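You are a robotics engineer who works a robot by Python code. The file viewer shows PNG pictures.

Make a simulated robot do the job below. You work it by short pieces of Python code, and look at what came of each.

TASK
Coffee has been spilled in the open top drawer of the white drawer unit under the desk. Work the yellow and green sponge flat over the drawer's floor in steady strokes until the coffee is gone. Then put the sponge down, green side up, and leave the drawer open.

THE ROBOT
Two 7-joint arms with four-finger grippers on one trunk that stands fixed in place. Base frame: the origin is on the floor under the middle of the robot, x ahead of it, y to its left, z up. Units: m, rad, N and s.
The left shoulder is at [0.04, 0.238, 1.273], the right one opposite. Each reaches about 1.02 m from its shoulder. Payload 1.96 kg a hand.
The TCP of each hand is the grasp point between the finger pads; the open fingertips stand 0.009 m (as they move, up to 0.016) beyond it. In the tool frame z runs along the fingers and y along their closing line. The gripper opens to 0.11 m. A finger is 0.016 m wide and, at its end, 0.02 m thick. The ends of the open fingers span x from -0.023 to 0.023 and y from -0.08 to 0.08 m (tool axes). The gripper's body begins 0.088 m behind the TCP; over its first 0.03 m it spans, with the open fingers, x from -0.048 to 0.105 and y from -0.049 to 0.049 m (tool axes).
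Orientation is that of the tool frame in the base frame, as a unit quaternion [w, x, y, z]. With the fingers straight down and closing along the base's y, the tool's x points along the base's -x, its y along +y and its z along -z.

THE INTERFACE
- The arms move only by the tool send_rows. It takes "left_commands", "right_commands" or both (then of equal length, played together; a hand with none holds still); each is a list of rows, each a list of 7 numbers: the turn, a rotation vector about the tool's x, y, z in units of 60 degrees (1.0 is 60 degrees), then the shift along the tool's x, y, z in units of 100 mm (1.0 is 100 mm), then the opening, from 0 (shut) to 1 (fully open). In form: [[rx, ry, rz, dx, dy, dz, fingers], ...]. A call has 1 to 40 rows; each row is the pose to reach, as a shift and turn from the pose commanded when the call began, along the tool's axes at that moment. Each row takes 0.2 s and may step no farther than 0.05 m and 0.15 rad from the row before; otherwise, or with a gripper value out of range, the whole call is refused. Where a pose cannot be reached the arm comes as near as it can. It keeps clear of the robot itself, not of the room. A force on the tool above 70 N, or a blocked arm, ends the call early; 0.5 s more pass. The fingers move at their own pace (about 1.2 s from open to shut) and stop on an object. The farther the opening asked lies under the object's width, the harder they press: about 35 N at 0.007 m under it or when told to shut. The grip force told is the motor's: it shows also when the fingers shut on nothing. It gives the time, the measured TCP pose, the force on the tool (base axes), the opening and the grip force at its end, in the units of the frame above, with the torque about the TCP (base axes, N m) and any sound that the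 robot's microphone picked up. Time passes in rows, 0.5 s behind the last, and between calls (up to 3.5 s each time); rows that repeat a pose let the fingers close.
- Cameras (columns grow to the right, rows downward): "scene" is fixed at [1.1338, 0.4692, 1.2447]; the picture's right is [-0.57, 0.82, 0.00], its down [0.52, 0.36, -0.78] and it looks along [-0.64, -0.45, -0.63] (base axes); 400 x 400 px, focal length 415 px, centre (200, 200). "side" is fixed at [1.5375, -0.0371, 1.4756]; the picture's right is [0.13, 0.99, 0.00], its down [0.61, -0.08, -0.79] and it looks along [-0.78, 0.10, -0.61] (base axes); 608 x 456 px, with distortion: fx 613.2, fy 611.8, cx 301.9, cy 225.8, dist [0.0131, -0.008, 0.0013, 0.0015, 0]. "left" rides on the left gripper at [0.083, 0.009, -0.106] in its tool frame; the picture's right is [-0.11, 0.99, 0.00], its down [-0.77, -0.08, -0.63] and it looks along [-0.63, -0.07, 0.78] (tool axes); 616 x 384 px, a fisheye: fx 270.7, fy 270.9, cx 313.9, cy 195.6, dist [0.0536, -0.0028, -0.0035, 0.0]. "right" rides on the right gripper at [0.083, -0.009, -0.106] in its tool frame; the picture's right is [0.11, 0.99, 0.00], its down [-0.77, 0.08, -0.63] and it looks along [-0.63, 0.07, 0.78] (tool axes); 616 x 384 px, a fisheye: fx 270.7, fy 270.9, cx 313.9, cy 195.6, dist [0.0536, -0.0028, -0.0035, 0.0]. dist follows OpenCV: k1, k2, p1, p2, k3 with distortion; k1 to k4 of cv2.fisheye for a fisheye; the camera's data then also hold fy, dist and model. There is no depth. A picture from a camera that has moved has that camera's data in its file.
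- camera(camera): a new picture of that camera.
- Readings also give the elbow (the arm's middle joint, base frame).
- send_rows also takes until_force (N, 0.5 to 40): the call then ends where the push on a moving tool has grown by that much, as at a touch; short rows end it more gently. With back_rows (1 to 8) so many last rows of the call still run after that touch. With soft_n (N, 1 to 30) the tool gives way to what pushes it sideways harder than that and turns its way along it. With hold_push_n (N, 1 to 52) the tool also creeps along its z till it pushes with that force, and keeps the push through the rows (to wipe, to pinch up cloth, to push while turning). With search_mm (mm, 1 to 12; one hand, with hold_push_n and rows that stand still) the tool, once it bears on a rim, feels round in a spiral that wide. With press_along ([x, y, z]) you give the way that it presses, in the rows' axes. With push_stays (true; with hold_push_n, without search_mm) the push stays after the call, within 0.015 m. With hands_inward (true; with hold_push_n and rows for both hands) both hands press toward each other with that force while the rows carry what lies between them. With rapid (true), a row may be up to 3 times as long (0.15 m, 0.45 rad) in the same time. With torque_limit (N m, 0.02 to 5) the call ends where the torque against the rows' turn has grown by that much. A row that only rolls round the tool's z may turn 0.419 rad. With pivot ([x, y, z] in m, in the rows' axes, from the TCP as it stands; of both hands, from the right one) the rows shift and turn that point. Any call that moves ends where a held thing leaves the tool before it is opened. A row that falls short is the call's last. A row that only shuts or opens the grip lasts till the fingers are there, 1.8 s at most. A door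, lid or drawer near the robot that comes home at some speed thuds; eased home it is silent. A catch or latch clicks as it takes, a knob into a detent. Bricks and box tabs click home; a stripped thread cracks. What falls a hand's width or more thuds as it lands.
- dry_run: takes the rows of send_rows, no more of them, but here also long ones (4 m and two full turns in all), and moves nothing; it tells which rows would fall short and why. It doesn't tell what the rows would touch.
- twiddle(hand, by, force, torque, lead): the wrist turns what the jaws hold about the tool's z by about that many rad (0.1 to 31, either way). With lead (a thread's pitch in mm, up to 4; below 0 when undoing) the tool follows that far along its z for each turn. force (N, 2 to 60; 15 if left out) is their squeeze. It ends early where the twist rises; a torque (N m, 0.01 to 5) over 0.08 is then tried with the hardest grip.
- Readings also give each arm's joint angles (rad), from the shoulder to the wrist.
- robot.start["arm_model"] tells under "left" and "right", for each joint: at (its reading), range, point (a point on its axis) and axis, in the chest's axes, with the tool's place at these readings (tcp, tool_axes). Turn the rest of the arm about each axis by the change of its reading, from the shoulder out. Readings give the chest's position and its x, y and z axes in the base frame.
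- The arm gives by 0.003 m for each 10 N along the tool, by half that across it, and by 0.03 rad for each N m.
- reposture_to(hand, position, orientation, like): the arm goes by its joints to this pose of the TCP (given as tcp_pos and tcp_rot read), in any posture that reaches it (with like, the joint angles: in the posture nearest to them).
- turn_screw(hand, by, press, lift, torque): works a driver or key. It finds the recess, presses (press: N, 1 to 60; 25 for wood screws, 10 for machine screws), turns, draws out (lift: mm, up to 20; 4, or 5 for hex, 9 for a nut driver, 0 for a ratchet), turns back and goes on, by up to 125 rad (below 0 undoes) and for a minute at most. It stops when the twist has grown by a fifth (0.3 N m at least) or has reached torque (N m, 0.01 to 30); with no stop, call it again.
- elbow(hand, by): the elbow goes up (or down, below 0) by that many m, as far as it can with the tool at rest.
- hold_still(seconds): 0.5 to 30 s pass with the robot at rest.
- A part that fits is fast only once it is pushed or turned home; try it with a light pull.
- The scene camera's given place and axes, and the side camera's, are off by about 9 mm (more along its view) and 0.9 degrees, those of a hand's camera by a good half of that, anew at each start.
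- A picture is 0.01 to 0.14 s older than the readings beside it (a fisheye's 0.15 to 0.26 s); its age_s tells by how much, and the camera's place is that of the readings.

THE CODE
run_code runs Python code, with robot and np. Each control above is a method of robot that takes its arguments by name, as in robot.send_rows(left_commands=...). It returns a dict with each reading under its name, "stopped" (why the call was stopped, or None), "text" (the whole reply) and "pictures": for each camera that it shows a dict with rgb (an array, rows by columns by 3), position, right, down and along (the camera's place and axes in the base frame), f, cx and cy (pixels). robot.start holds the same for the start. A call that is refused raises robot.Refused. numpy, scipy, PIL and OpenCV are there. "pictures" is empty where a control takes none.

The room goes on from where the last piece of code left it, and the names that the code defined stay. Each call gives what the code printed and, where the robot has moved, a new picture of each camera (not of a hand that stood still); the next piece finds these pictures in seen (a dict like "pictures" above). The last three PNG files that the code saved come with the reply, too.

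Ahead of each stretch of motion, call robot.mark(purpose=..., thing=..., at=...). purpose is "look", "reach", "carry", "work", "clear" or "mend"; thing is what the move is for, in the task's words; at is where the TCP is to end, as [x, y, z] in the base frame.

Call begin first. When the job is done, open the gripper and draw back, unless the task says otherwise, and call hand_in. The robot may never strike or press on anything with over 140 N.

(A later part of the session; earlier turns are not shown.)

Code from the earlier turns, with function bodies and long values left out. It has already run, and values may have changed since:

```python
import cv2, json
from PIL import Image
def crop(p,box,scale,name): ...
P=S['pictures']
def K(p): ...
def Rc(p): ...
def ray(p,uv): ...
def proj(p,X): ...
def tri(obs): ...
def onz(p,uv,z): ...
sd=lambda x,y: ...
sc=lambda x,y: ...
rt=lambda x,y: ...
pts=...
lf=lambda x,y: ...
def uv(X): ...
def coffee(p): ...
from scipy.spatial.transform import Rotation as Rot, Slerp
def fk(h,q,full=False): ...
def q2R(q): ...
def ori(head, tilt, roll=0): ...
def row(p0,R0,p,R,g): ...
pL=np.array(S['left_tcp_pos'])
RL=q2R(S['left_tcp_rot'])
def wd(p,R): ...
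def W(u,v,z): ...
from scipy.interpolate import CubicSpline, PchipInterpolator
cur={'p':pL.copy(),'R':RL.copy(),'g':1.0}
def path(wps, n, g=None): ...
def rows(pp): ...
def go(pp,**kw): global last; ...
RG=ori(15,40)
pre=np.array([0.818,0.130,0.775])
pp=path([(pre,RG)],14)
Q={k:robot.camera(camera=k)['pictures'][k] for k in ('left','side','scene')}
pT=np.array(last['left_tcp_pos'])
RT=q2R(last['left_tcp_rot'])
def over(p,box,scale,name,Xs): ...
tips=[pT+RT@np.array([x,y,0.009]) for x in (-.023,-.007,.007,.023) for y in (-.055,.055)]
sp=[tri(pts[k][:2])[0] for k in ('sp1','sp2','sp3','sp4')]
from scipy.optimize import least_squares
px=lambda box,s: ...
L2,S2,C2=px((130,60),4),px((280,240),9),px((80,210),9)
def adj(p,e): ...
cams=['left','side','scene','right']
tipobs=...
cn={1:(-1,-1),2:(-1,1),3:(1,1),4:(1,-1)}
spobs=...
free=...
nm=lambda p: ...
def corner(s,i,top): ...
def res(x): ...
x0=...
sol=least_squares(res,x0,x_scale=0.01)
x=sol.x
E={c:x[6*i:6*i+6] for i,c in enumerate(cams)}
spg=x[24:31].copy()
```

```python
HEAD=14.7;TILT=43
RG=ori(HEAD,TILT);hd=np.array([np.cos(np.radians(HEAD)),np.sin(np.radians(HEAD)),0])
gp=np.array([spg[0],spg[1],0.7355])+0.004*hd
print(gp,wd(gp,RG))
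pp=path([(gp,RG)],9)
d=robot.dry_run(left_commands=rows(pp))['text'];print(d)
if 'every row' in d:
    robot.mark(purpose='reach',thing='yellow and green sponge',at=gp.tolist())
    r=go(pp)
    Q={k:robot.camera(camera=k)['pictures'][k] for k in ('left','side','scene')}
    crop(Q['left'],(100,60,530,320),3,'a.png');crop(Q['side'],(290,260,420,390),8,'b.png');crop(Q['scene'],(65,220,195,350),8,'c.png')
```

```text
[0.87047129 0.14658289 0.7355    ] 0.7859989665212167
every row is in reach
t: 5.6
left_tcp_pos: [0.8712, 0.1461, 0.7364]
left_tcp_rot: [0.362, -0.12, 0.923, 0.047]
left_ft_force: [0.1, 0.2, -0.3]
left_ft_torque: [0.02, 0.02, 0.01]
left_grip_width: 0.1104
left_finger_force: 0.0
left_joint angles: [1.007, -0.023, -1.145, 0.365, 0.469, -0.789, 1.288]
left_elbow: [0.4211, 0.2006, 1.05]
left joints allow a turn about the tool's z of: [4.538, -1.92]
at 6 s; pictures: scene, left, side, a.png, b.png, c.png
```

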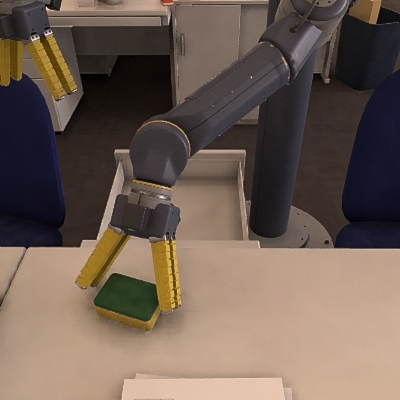

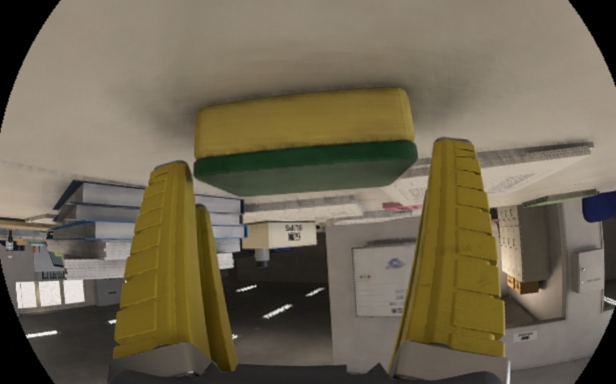

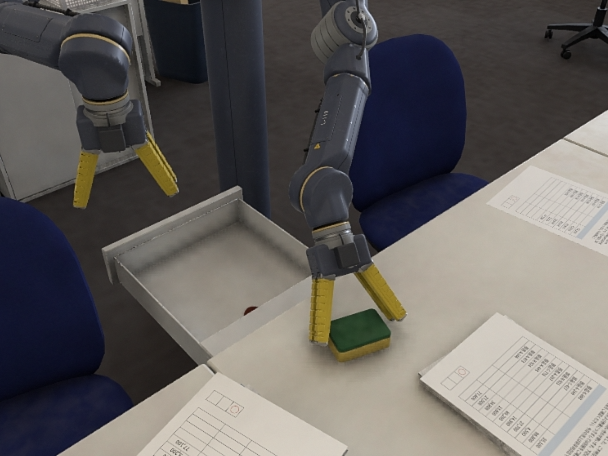

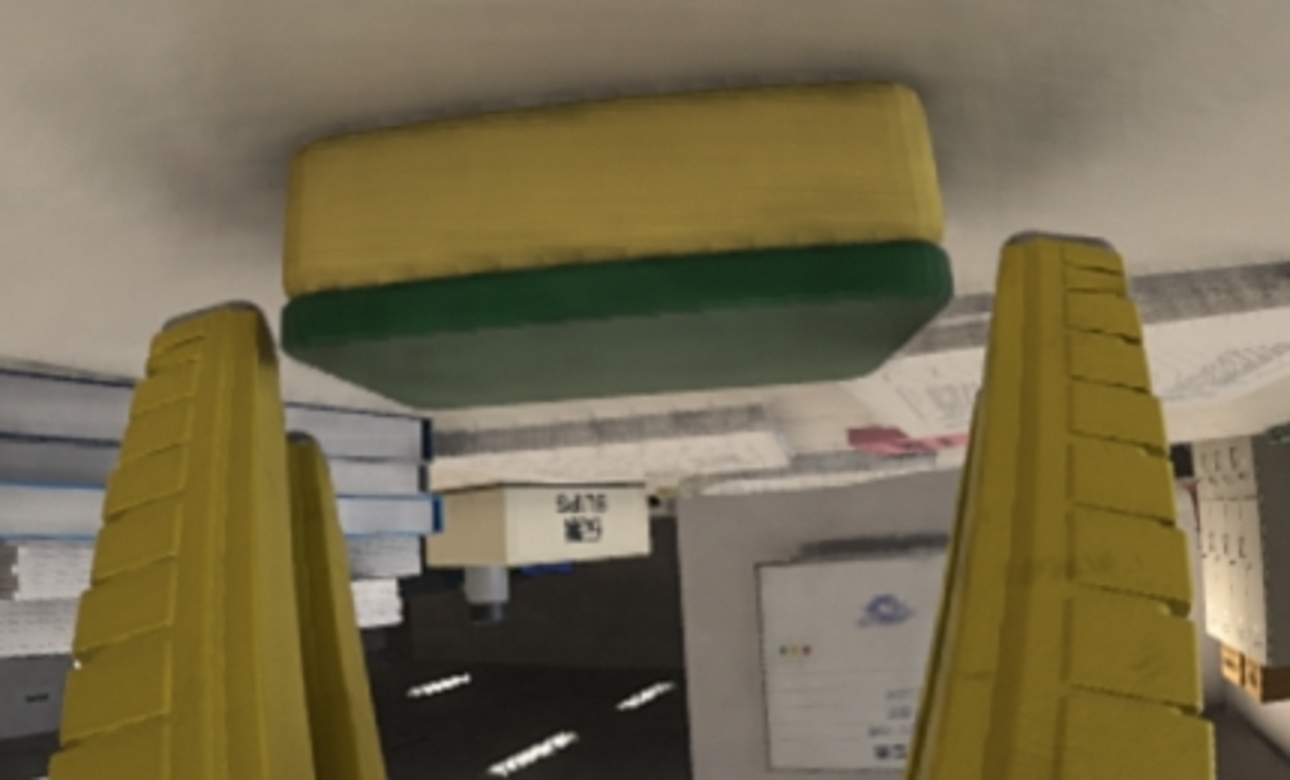

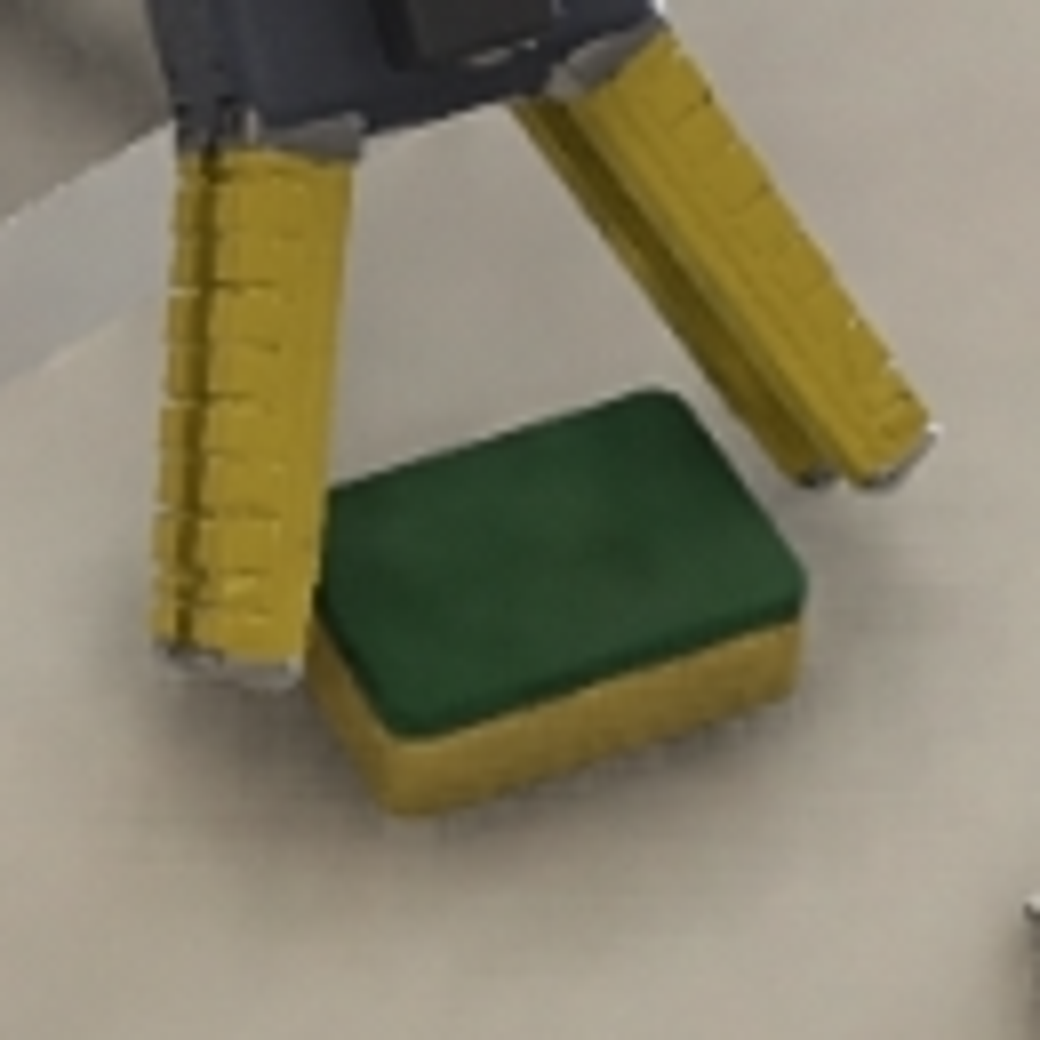

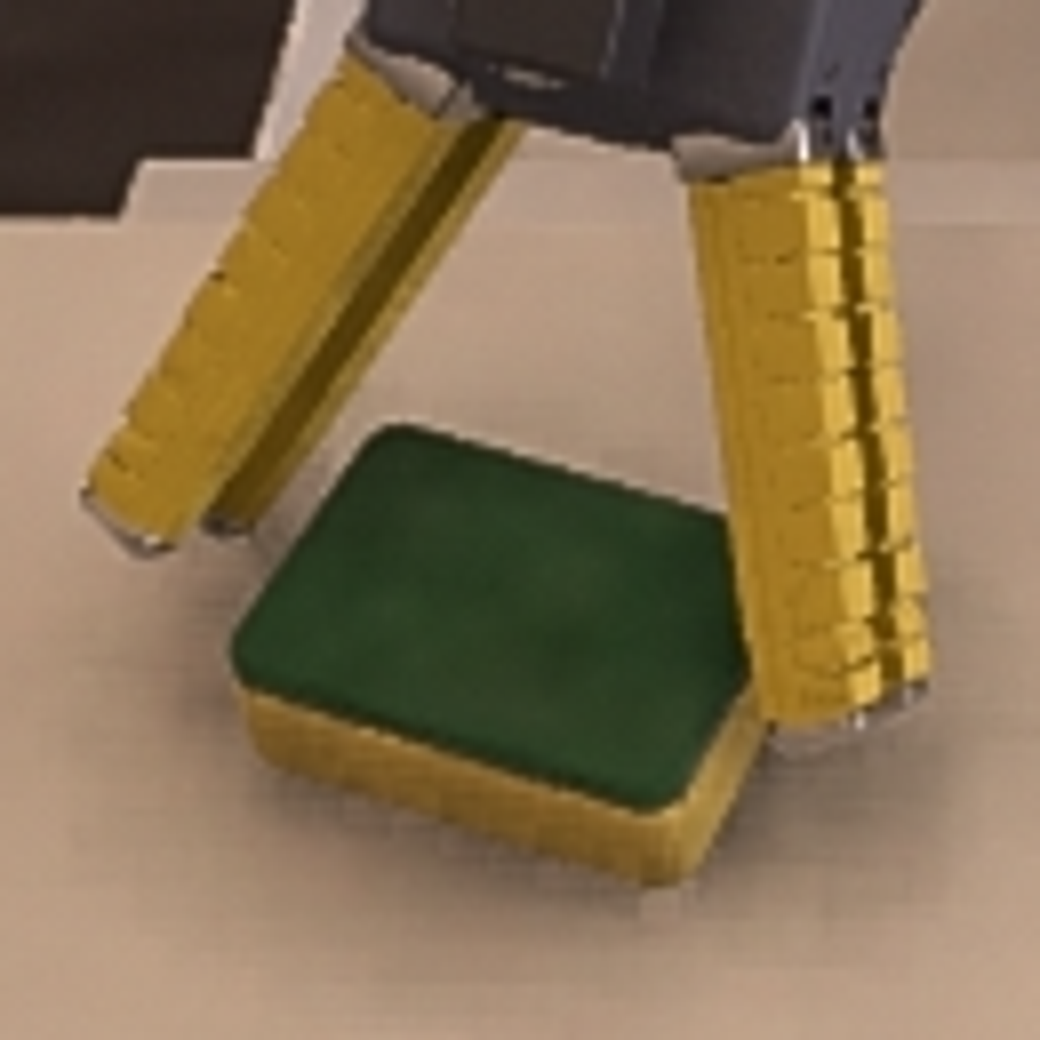

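```python
robot.mark(purpose='reach',thing='yellow and green sponge',at=gp.tolist())
r=go([(gp,RG,0.6)])
def snap():
    global Q
    Q={k:robot.camera(camera=k)['pictures'][k] for k in ('left','side','scene','right')}
Q0=Q;snap()
crop(Q['left'],(100,60,530,320),3,'a.png');crop(Q['side'],(290,260,420,390),8,'b.png');crop(Q['scene'],(65,220,195,350),8,'c.png')
```

```text
t: 6.5
left_tcp_pos: [0.871, 0.1459, 0.7361]
left_tcp_rot: [0.366, -0.119, 0.922, 0.05]
left_ft_force: [-0.3, -0.3, 1.2]
left_mean force: [-0.11, 0.03, 0.92]
left_ft_torque: [0.01, 0.02, 0.03]
left_grip_width: 0.0677
left_finger_force: 7.1
left_joint angles: [1.005, -0.023, -1.15, 0.368, 0.456, -0.789, 1.302]
left_elbow: [0.4188, 0.1964, 1.044]
left joints allow a turn about the tool's z of: [4.538, -1.92]
at 7 s; pictures: scene, left, side, a.png, b.png, c.png
```

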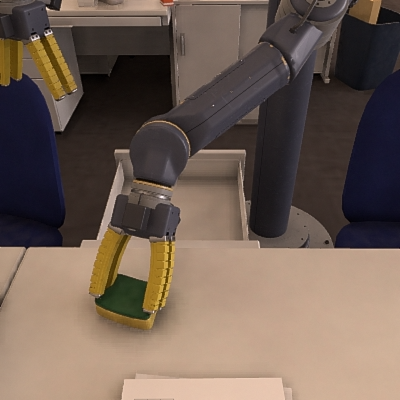

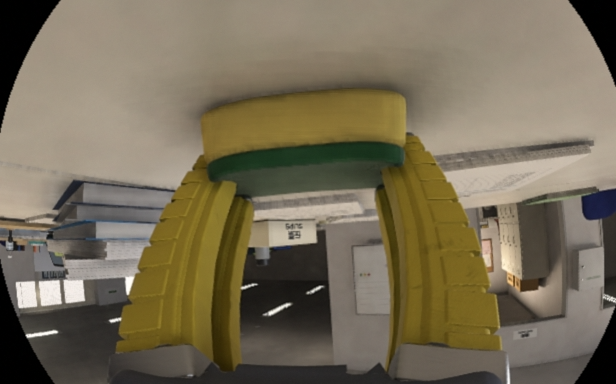

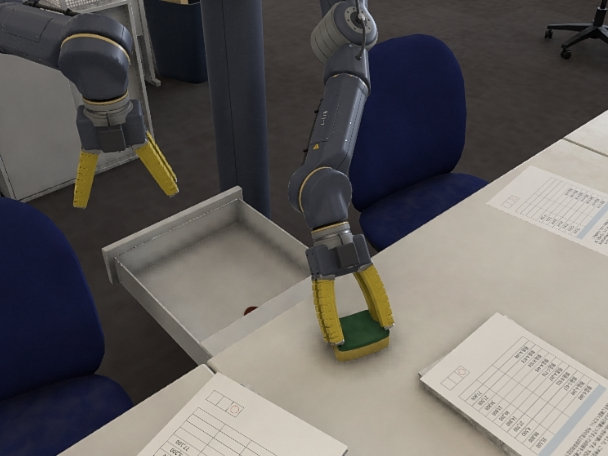

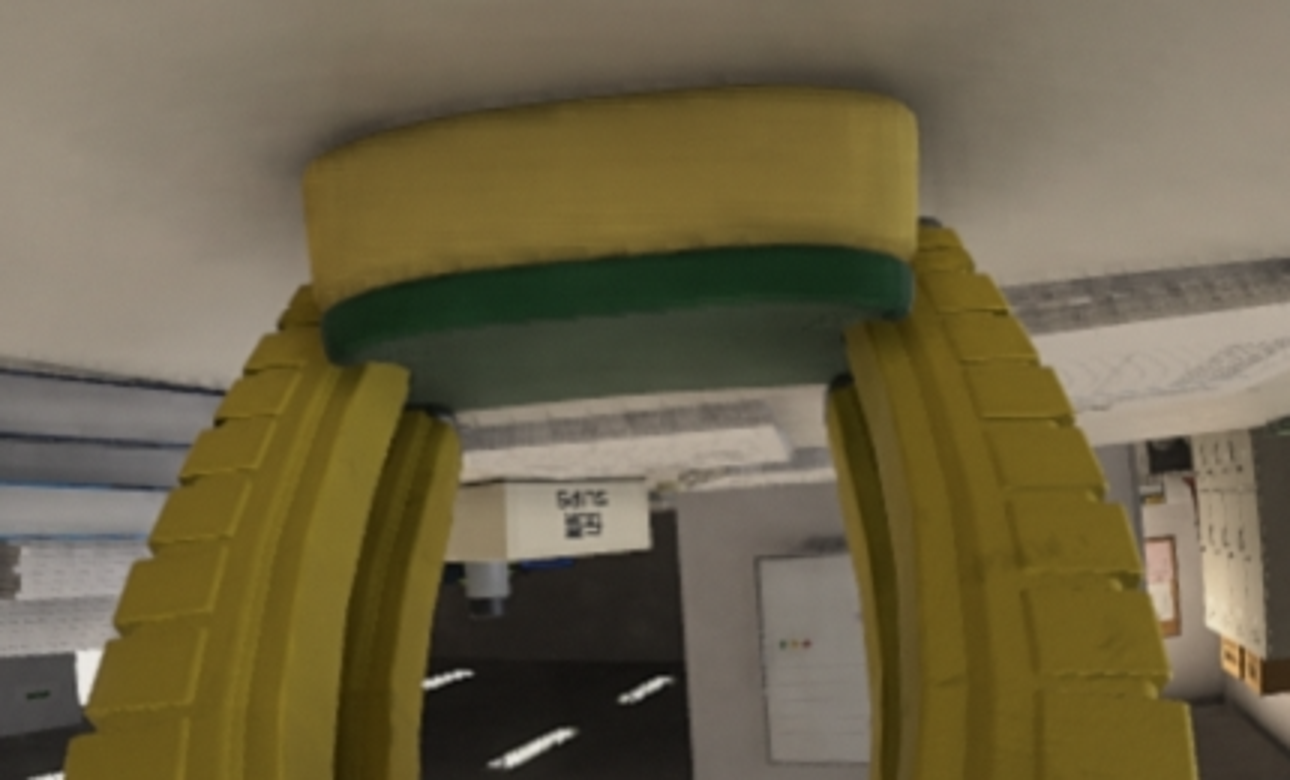

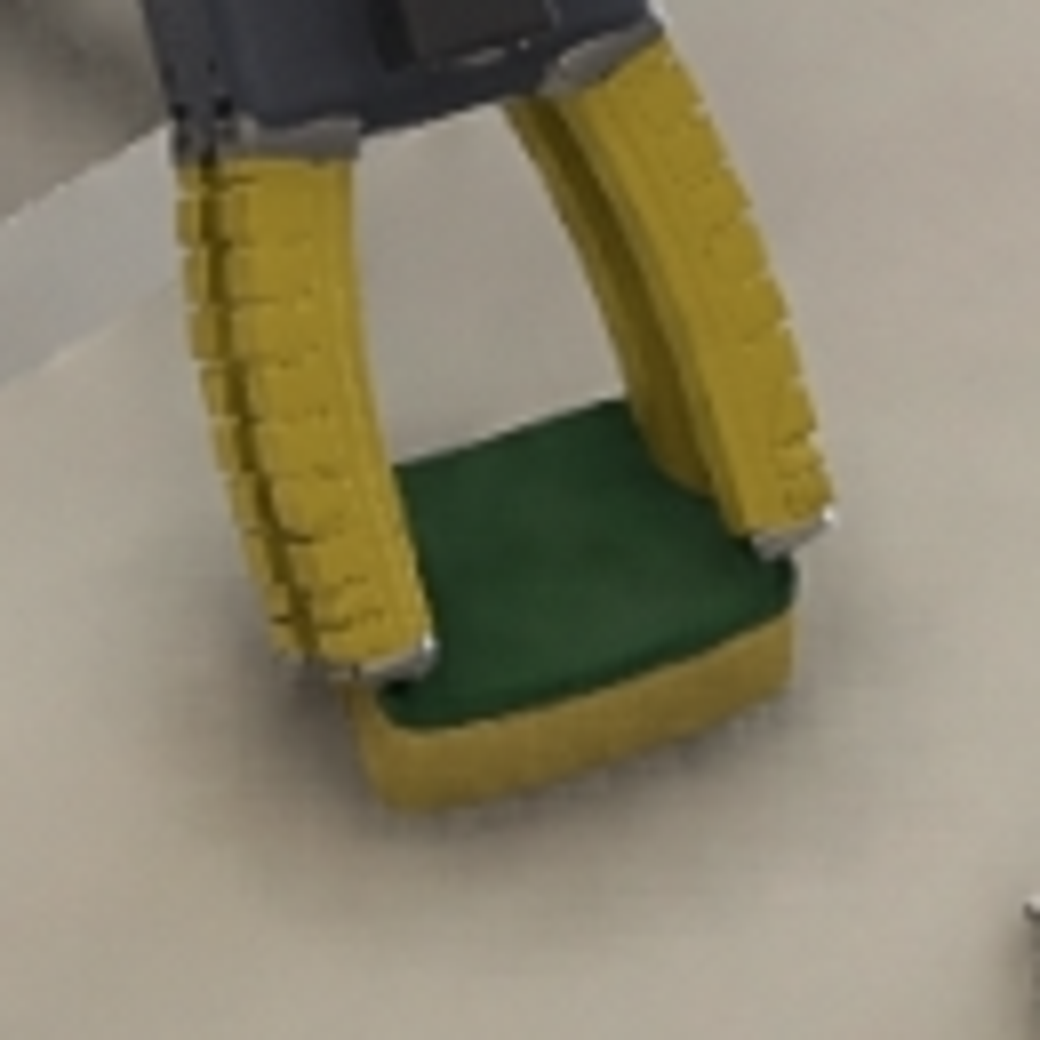

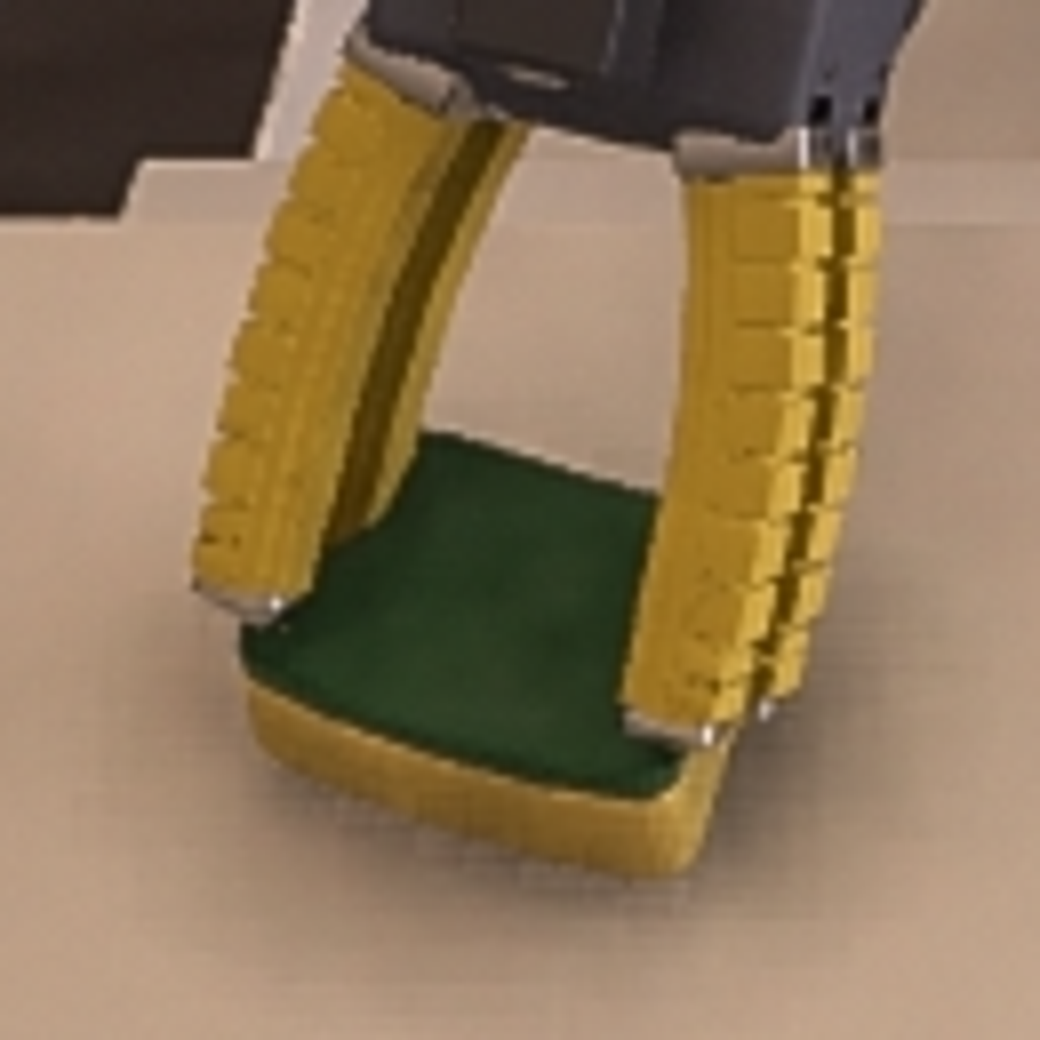

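```python
F3=dict(zip(free,x[33:].reshape(-1,3)))
a=np.radians(33.4);U=np.array([np.cos(a),np.sin(a),0]);V=np.array([-np.sin(a),np.cos(a),0])
for k,X in F3.items():print(k,uv(X))
def top(p,z,ur=(0.1,0.6),vr=(-0.55,-0.08),res=0.001):
    us=np.arange(ur[1],ur[0],-res);vs=np.arange(vr[1],vr[0],-res)
    X=us[:,None,None]*U+vs[None,:,None]*V+np.array([0,0,z]);c=(X-p['position'])@Rc(p)
    if p.get('model')=='fisheye':
        r=np.hypot(c[...,0],c[...,1]);th=np.arctan2(r,c[...,2]);k=p['dist'];td=th*(1+k[0]*th**2+k[1]*th**4+k[2]*th**6)
        mx=p['cx']+p['f']*td*c[...,0]/r;my=p['cy']+p['fy']*td*c[...,1]/r
    else:
        mx=p['cx']+p['f']*c[...,0]/c[...,2];my=p['cy']+p.get('fy',p['f'])*c[...,1]/c[...,2]
    return cv2.remap(p['rgb'],mx.astype('f4'),my.astype('f4'),cv2.INTER_CUBIC)
for z in (0.475,0.48,0.485):
  for k in ('right','left','side'):
    A=adj(P[k],E[k])
    for c in coffee(A):
        Wc=np.array([uv(onz(A,q,z)) for q in c])
        if 0.1<Wc[:,0].mean()<0.7 and -0.6<Wc[:,1].mean()<0:
            print(z,k,Wc.min(0),Wc.max(0))
            if z==0.48 and k=='right':cof=np.array([onz(A,q,z) for q in c])
for head in (5,10,15,20):
    h=np.array([np.cos(np.radians(head)),np.sin(np.radians(head)),0]);l=np.array([-h[1],h[0],0]);R=ori(head,TILT)
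    f0,f1,s0,s1=(cof@h).min(),(cof@h).max(),(cof@l).min(),(cof@l).max()
    print('head',head,np.round([f0,f1,s0,s1],3))
    for f in (f0+.015,f1-.012):
        for s in ((s0+s1)/2-.045,(s0+s1)/2+.045):
            p=f*h+s*l+[0,0,.513]
            B=np.array([uv(p+R@np.array([xx,yy,zz])) for xx in(-.048,.105) for yy in(-.049,.049) for zz in(-.088,-.118)])
            print('  ',uv(p),round(wd(p,R),4),'body umax',B[:,0].max(),'vmax',B[:,1].max())
```

```text
front top R [ 0.1485 -0.5128  0.5781]
front top L [ 0.1482 -0.123   0.5781]
side top R front [ 0.1708 -0.4954  0.5543]
side top L front [ 0.1698 -0.1387  0.5543]
floor L front [ 0.1662 -0.1426  0.4793]
unit R [ 0.5506 -0.5109  0.5959]
unit L [ 0.5513 -0.1226  0.5974]
desk corner [ 0.6696 -0.5655  0.6955]
0.475 right [ 0.4459 -0.3432  0.475 ] [ 0.5273 -0.2799  0.475 ]
0.475 left [ 0.4449 -0.3523  0.475 ] [ 0.5181 -0.289   0.475 ]
0.475 side [ 0.4391 -0.3341  0.475 ] [ 0.4492 -0.3055  0.475 ]
0.48 right [ 0.4454 -0.3448  0.48  ] [ 0.526  -0.2821  0.48  ]
0.48 left [ 0.4467 -0.3492  0.48  ] [ 0.5194 -0.2864  0.48  ]
0.48 side [ 0.4432 -0.3368  0.48  ] [ 0.4532 -0.3083  0.48  ]
0.485 right [ 0.4451 -0.3464  0.485 ] [ 0.5249 -0.2843  0.485 ]
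0.485 left [ 0.4486 -0.346   0.485 ] [ 0.5206 -0.2838  0.485 ]
0.485 side [ 0.4473 -0.3395  0.485 ] [ 0.4572 -0.3112  0.485 ]
head 5 [ 0.542  0.618 -0.082 -0.01 ]
   [ 0.4465 -0.3448  0.513 ] 0.7572 body umax 0.4479 vmax -0.2269
   [ 0.4893 -0.2657  0.513 ] 0.7233 body umax 0.4907 vmax -0.1478
   [ 0.4897 -0.3682  0.513 ] 0.7806 body umax 0.4911 vmax -0.2503
   [ 0.5325 -0.289   0.513 ] 0.7477 body umax 0.5339 vmax -0.1711
head 10 [ 0.534  0.612 -0.131 -0.061]
   [ 0.4482 -0.3479  0.513 ] 0.7655 body umax 0.4448 vmax -0.2404
   [ 0.4839 -0.2653  0.513 ] 0.7265 body umax 0.4805 vmax -0.1578
   [ 0.4945 -0.3679  0.513 ] 0.7876 body umax 0.4911 vmax -0.2605
   [ 0.5302 -0.2853  0.513 ] 0.7497 body umax 0.5268 vmax -0.1779
head 15 [ 0.523  0.601 -0.179 -0.112]
   [ 0.4503 -0.3507  0.513 ] 0.7746 body umax 0.4422 vmax -0.2546
   [ 0.4788 -0.2654  0.513 ] 0.7309 body umax 0.4706 vmax -0.1692
   [ 0.499  -0.3669  0.513 ] 0.7948 body umax 0.4909 vmax -0.2708
   [ 0.5274 -0.2815  0.513 ] 0.7523 body umax 0.5193 vmax -0.1854
head 20 [ 0.508  0.586 -0.226 -0.161]
   [ 0.4531 -0.3531  0.513 ] 0.784 body umax 0.4403 vmax -0.269
   [ 0.474  -0.2655  0.513 ] 0.7362 body umax 0.4611 vmax -0.1814
   [ 0.5033 -0.3651  0.513 ] 0.8019 body umax 0.4905 vmax -0.2809
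   [ 0.5242 -0.2775  0.513 ] 0.7552 body umax 0.5113 vmax -0.1934
at 7 s; pictures: none, as the robot has not moved
```

```python
RW=ori(13,TILT)
end=W(0.455,-0.272,0.532)
pp=path([([0.835,0.136,0.785],RG),(W(0.62,-0.32,0.785),RG),(W(0.472,-0.285,0.68),RW),(end,RW)],24)
for q in pp[::2]:print(uv(q[0]),round(wd(q[0],q[1]),3))
d=robot.dry_run(left_commands=rows(pp))['text'];print(d)
if 'every row' in d:
    robot.mark(purpose='carry',thing='yellow and green sponge',at=end.tolist())
    r=go(pp);snap()
    crop(Q['left'],(100,20,530,320),3,'a.png');crop(Q['side'],(150,190,350,360),6,'b.png');crop(Q['right'],(330,0,560,110),6,'c.png')
```

```text
[ 0.8063 -0.3564  0.738 ] 0.784
[ 0.797  -0.3532  0.7583] 0.767
[ 0.7751 -0.347   0.7845] 0.737
[ 0.7317 -0.338   0.785 ] 0.704
[ 0.6649 -0.3278  0.785 ] 0.66
[ 0.5973 -0.3153  0.7821] 0.618
[ 0.5274 -0.3007  0.7475] 0.597
[ 0.4787 -0.288   0.6958] 0.605
[ 0.4645 -0.28    0.6465] 0.63
[ 0.4576 -0.2751  0.5964] 0.663
[ 0.4552 -0.2728  0.5565] 0.692
[ 0.455  -0.2721  0.5348] 0.709
every row is in reach
t: 11.7
left_tcp_pos: [0.53, 0.0232, 0.5315]
left_tcp_rot: [0.365, -0.105, 0.924, 0.042]
left_ft_force: [0.1, -1.3, 0.5]
left_ft_torque: [-0.03, -0.04, -0.03]
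left_grip_width: 0.0669
left_finger_force: 5.3
left_joint angles: [0.443, 0.094, -1.382, 1.066, 0.026, -1.297, 2.108]
left_elbow: [0.2353, 0.2482, 0.8767]
left joints allow a turn about the tool's z of: [5.76, -1.396]
at 12 s; pictures: scene, left, side, a.png, b.png, c.png
```

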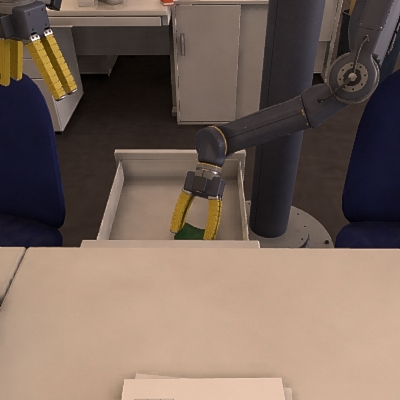

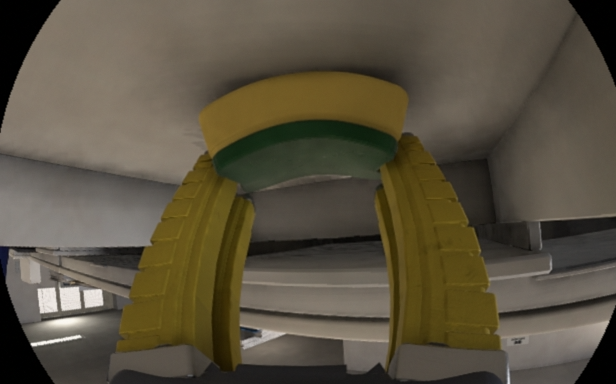

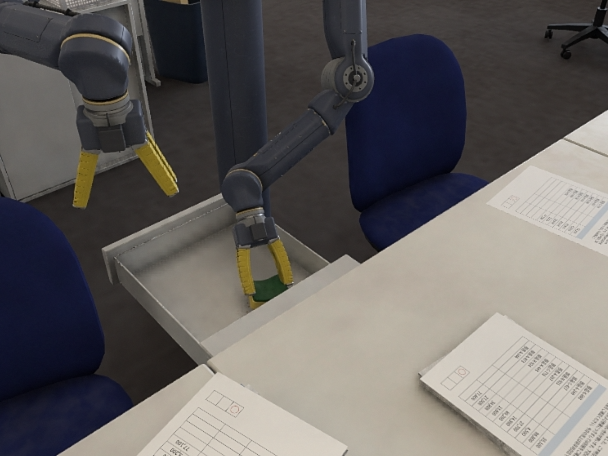

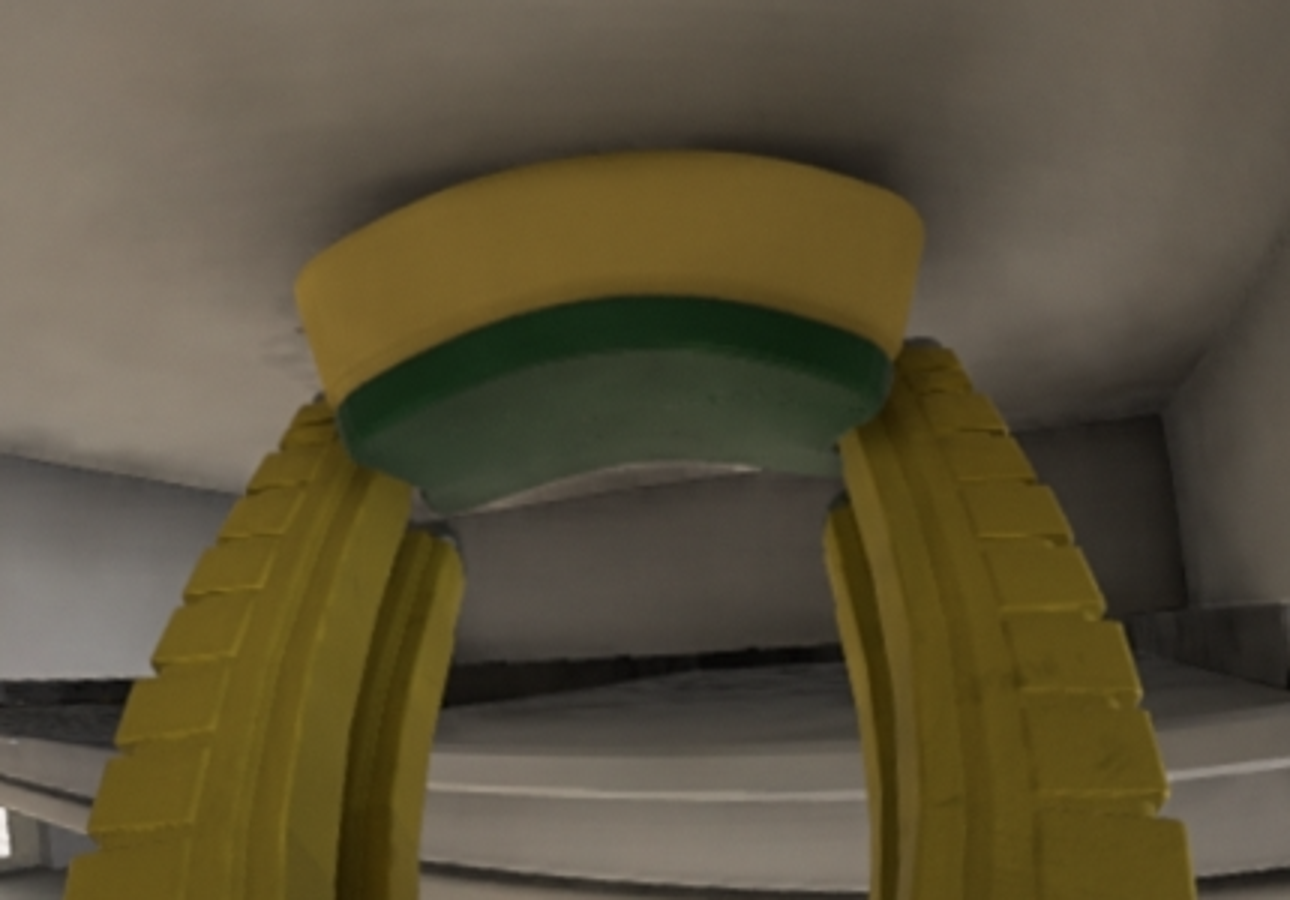

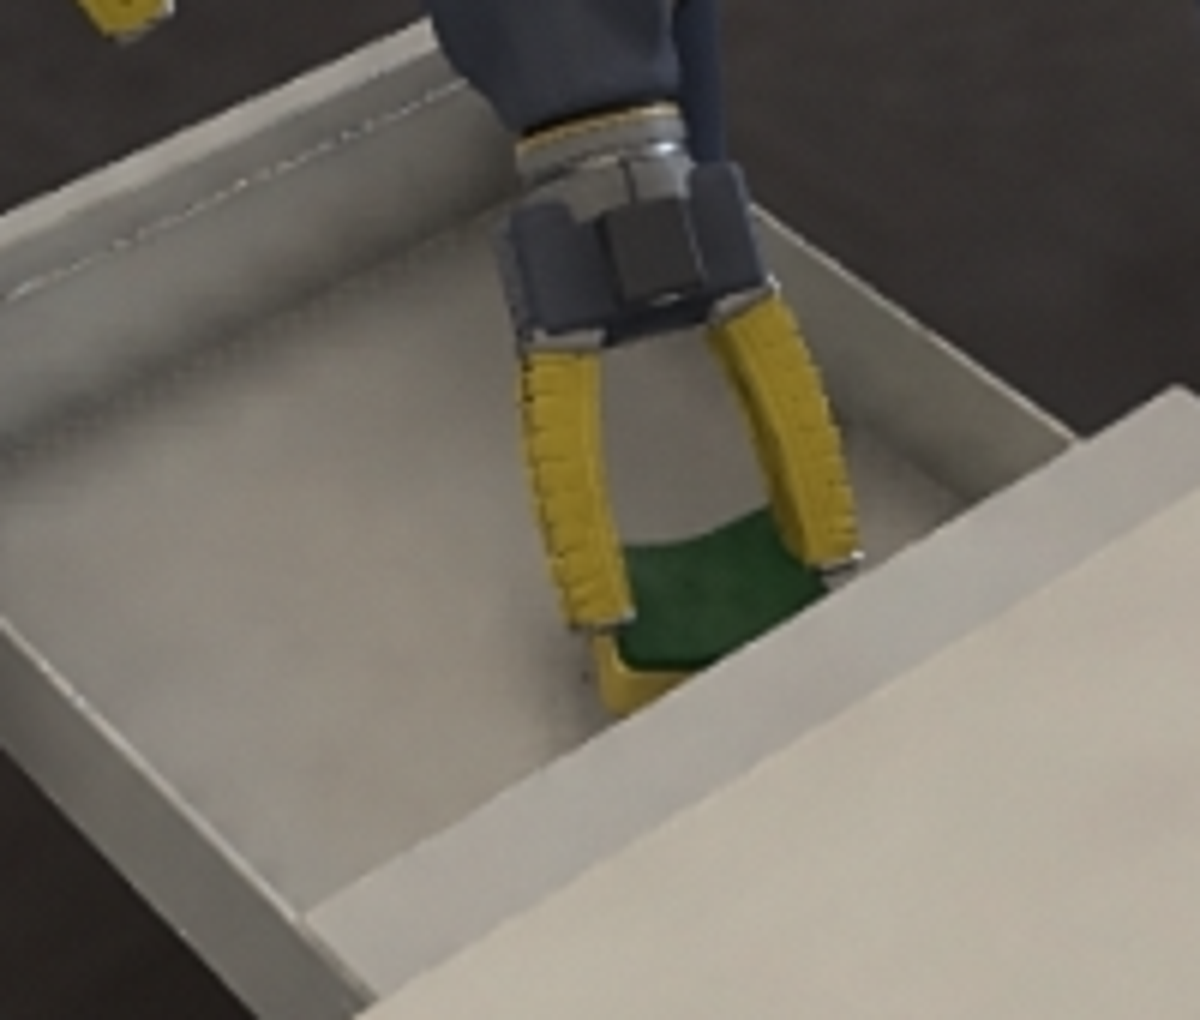

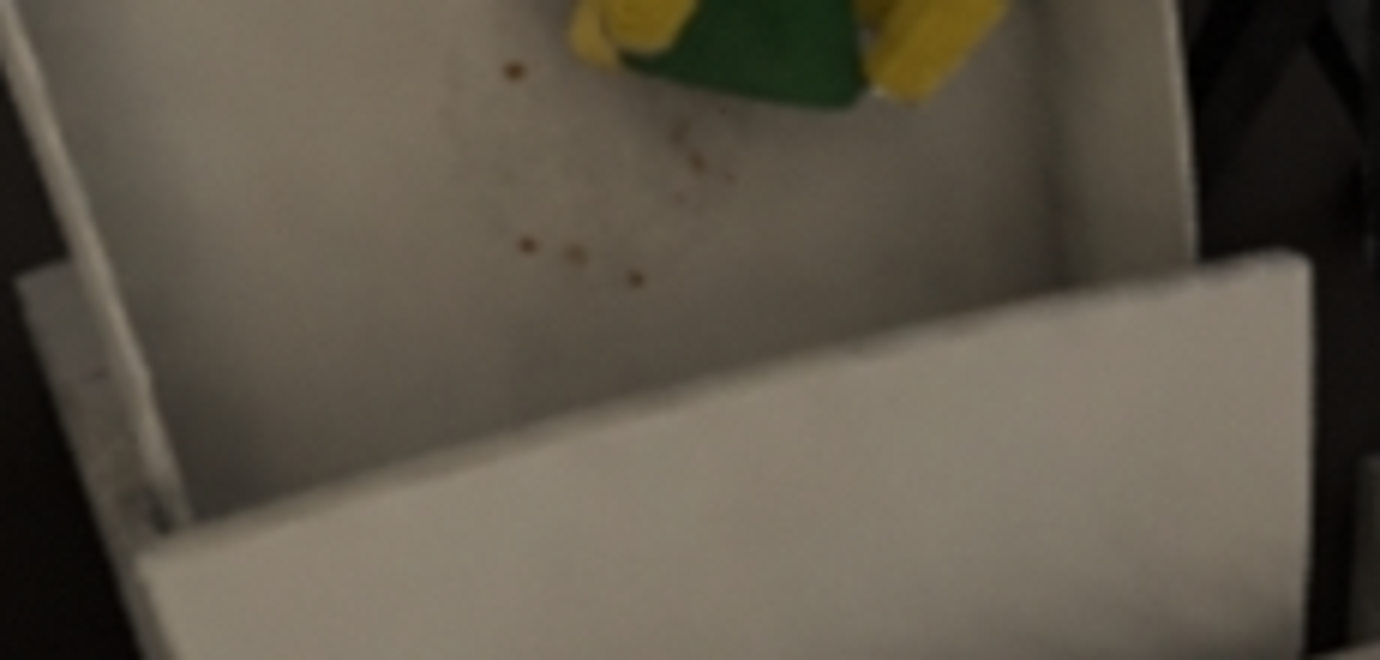

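```python
AR=adj(Q['right'],E['right']);R6=px((330,0),6)
for q in ((514,70),(528,244),(575,254),(635,278),(697,160),(730,177),(680,130),(450,110),(490,195)):print(uv(onz(AR,R6(*q),0.484)))
Q1=Q
tgt=W(0.455,-0.272,0.514)
robot.mark(purpose='work',thing="sponge on the drawer's floor",at=tgt.tolist())
pp=[(end+(tgt-end)*k/9,RW,0.6) for k in range(1,10)]
r=go(pp,until_force=3.5);print(r['stopped']);snap()
crop(Q['left'],(100,20,530,320),3,'a.png');crop(Q['right'],(330,0,560,110),6,'c.png')
```

```text
[ 0.4637 -0.3397  0.484 ]
[ 0.5209 -0.3494  0.484 ]
[ 0.5284 -0.334   0.484 ]
[ 0.5417 -0.3146  0.484 ]
[ 0.5072 -0.2837  0.484 ]
[ 0.5153 -0.273   0.484 ]
[ 0.4959 -0.2877  0.484 ]
[ 0.471  -0.3641  0.484 ]
[ 0.5015 -0.3582  0.484 ]
t: 13.9
left_tcp_pos: [0.5296, 0.0221, 0.5209]
left_tcp_rot: [0.363, -0.106, 0.925, 0.043]
left_ft_force: [-0.2, 0.5, 3.1]
left_ft_torque: [0.03, 0.05, 0.02]
left_grip_width: 0.0676
left_finger_force: 7.6
left_joint angles: [0.443, 0.077, -1.389, 1.011, 0.002, -1.257, 2.115]
left_elbow: [0.2372, 0.2395, 0.8764]
left joints allow a turn about the tool's z of: [5.76, -1.396]
stopped in row 8 (left hand): the force on the tool changed by as much as was asked; the commanded pose now lies on the row's line, as far along as the tool got
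stopped in row 8 (left hand): the force on the tool changed by as much as was asked; the commanded pose now lies on the row's line, as far along as the tool got
at 14 s; pictures: scene, left, side, a.png, c.png
```

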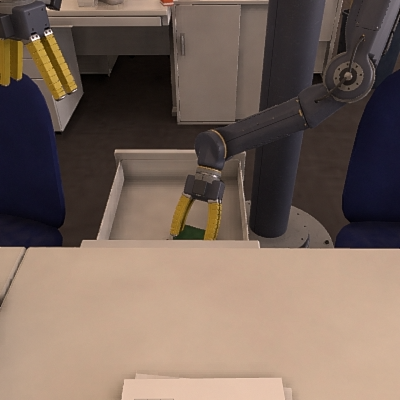

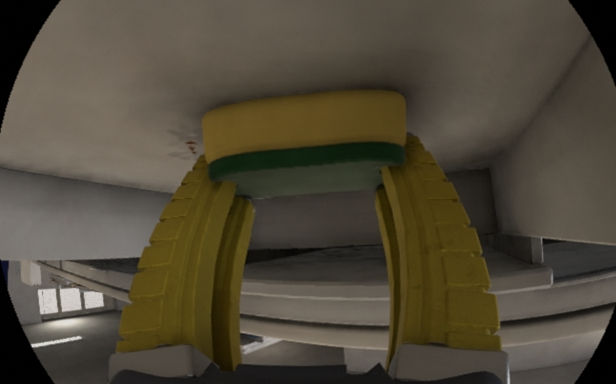

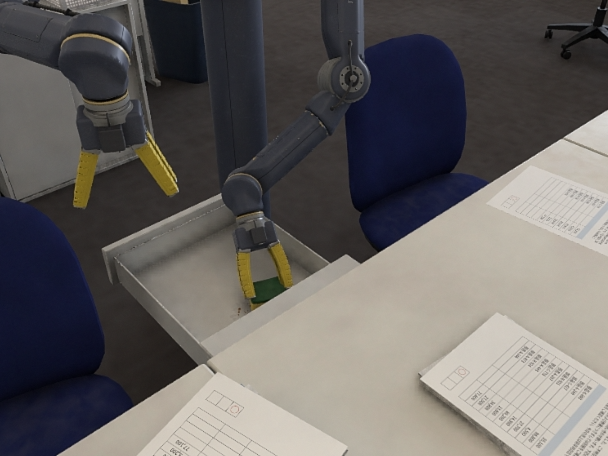

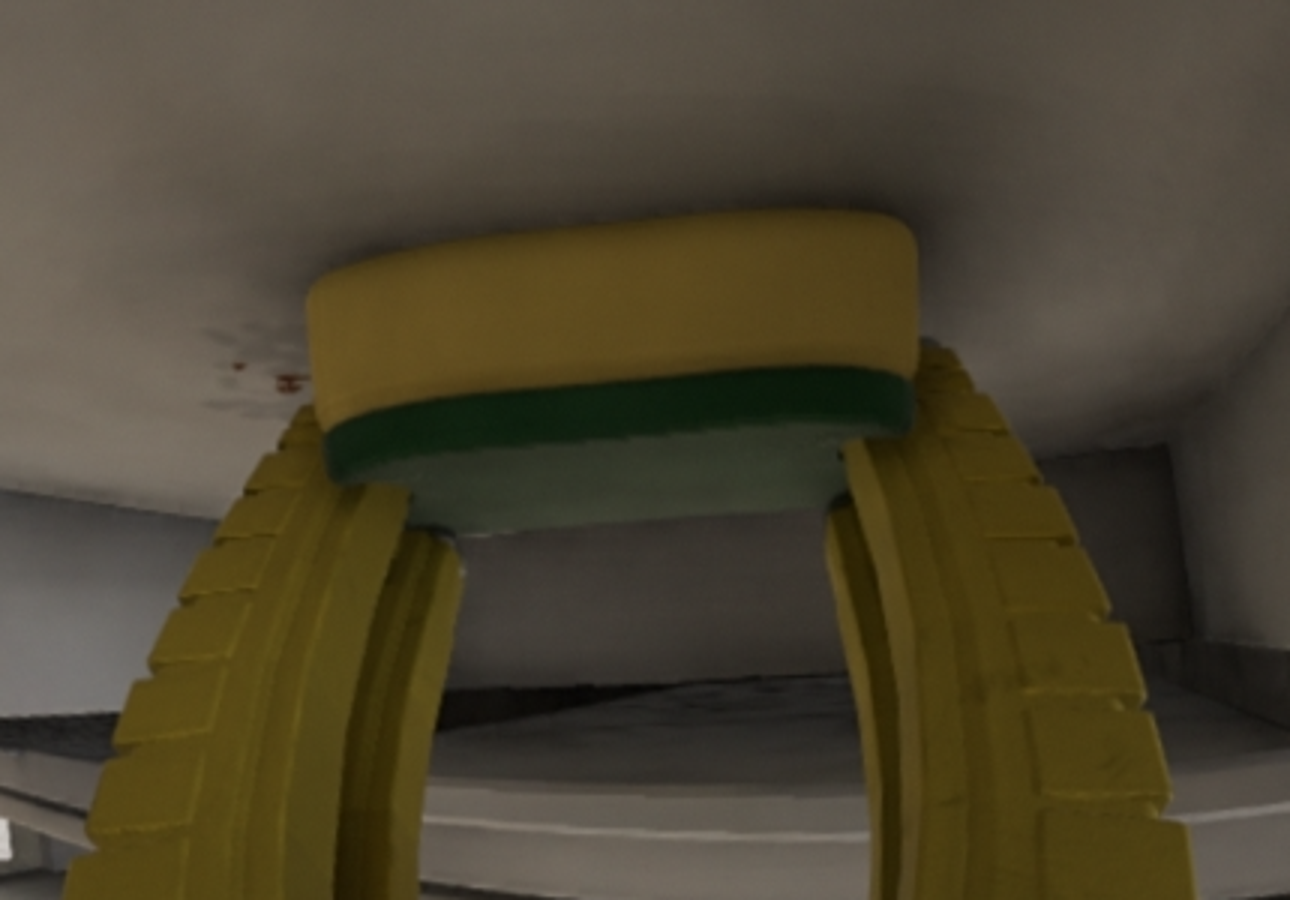

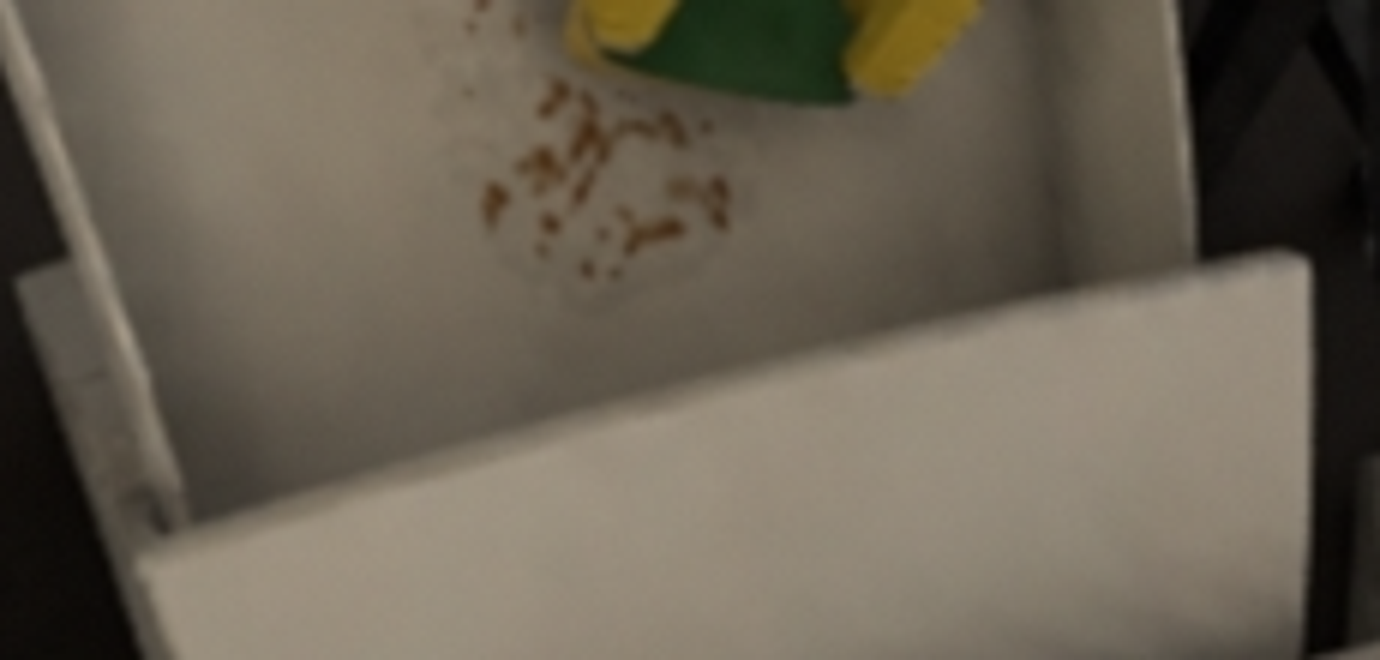

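```python
cur['p']=np.array([end[0],end[1],last['left_tcp_pos'][2]])
ZF=0.4855
def avg(k,n=6):
    ps=[robot.camera(camera=k)['pictures'][k] for _ in range(n)]
    p=dict(ps[0]);p['rgb']=np.mean([q['rgb'] for q in ps],0).round().astype('u1');return p
def maps(name):
    ims=[]
    for k in ('right','side'):
        t=top(adj(avg(k,1),E[k]),ZF,(0.34,0.62),(-0.46,-0.18),0.0004).astype(float)
        t=np.clip(t*170/np.median(t),0,255).astype('u1')
        for u in np.arange(.35,.62,.05):cv2.putText(t,'-%.2f'%u,(0,int((.62-u)/.0004)+4),0,.45,(0,0,255))
        for v in np.arange(-.45,-.19,.05):cv2.putText(t,'|%.2f'%v,(int((-.18-v)/.0004),12),0,.45,(0,0,255))
        ims.append(t)
    Image.fromarray(np.hstack(ims)).save(name)
maps('a.png')
for u in (0.44,0.46,0.48,0.5,0.52,0.53):
    print(u,[round(wd(W(u,v,0.519),RW),4) for v in (-.34,-.35,-.36,-.37,-.38,-.39)])
```

```text
0.44 [np.float64(0.7587), np.float64(0.7648), np.float64(0.7711), np.float64(0.7774), np.float64(0.7837), np.float64(0.7902)]
0.46 [np.float64(0.7624), np.float64(0.7685), np.float64(0.7747), np.float64(0.781), np.float64(0.7873), np.float64(0.7937)]
0.48 [np.float64(0.7666), np.float64(0.7727), np.float64(0.7788), np.float64(0.7851), np.float64(0.7914), np.float64(0.7978)]
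0.5 [np.float64(0.7713), np.float64(0.7773), np.float64(0.7835), np.float64(0.7897), np.float64(0.7959), np.float64(0.8023)]
0.52 [np.float64(0.7765), np.float64(0.7825), np.float64(0.7886), np.float64(0.7947), np.float64(0.801), np.float64(0.8073)]
0.53 [np.float64(0.7793), np.float64(0.7852), np.float64(0.7913), np.float64(0.7974), np.float64(0.8037), np.float64(0.8099)]
at 15 s; pictures: a.png
```

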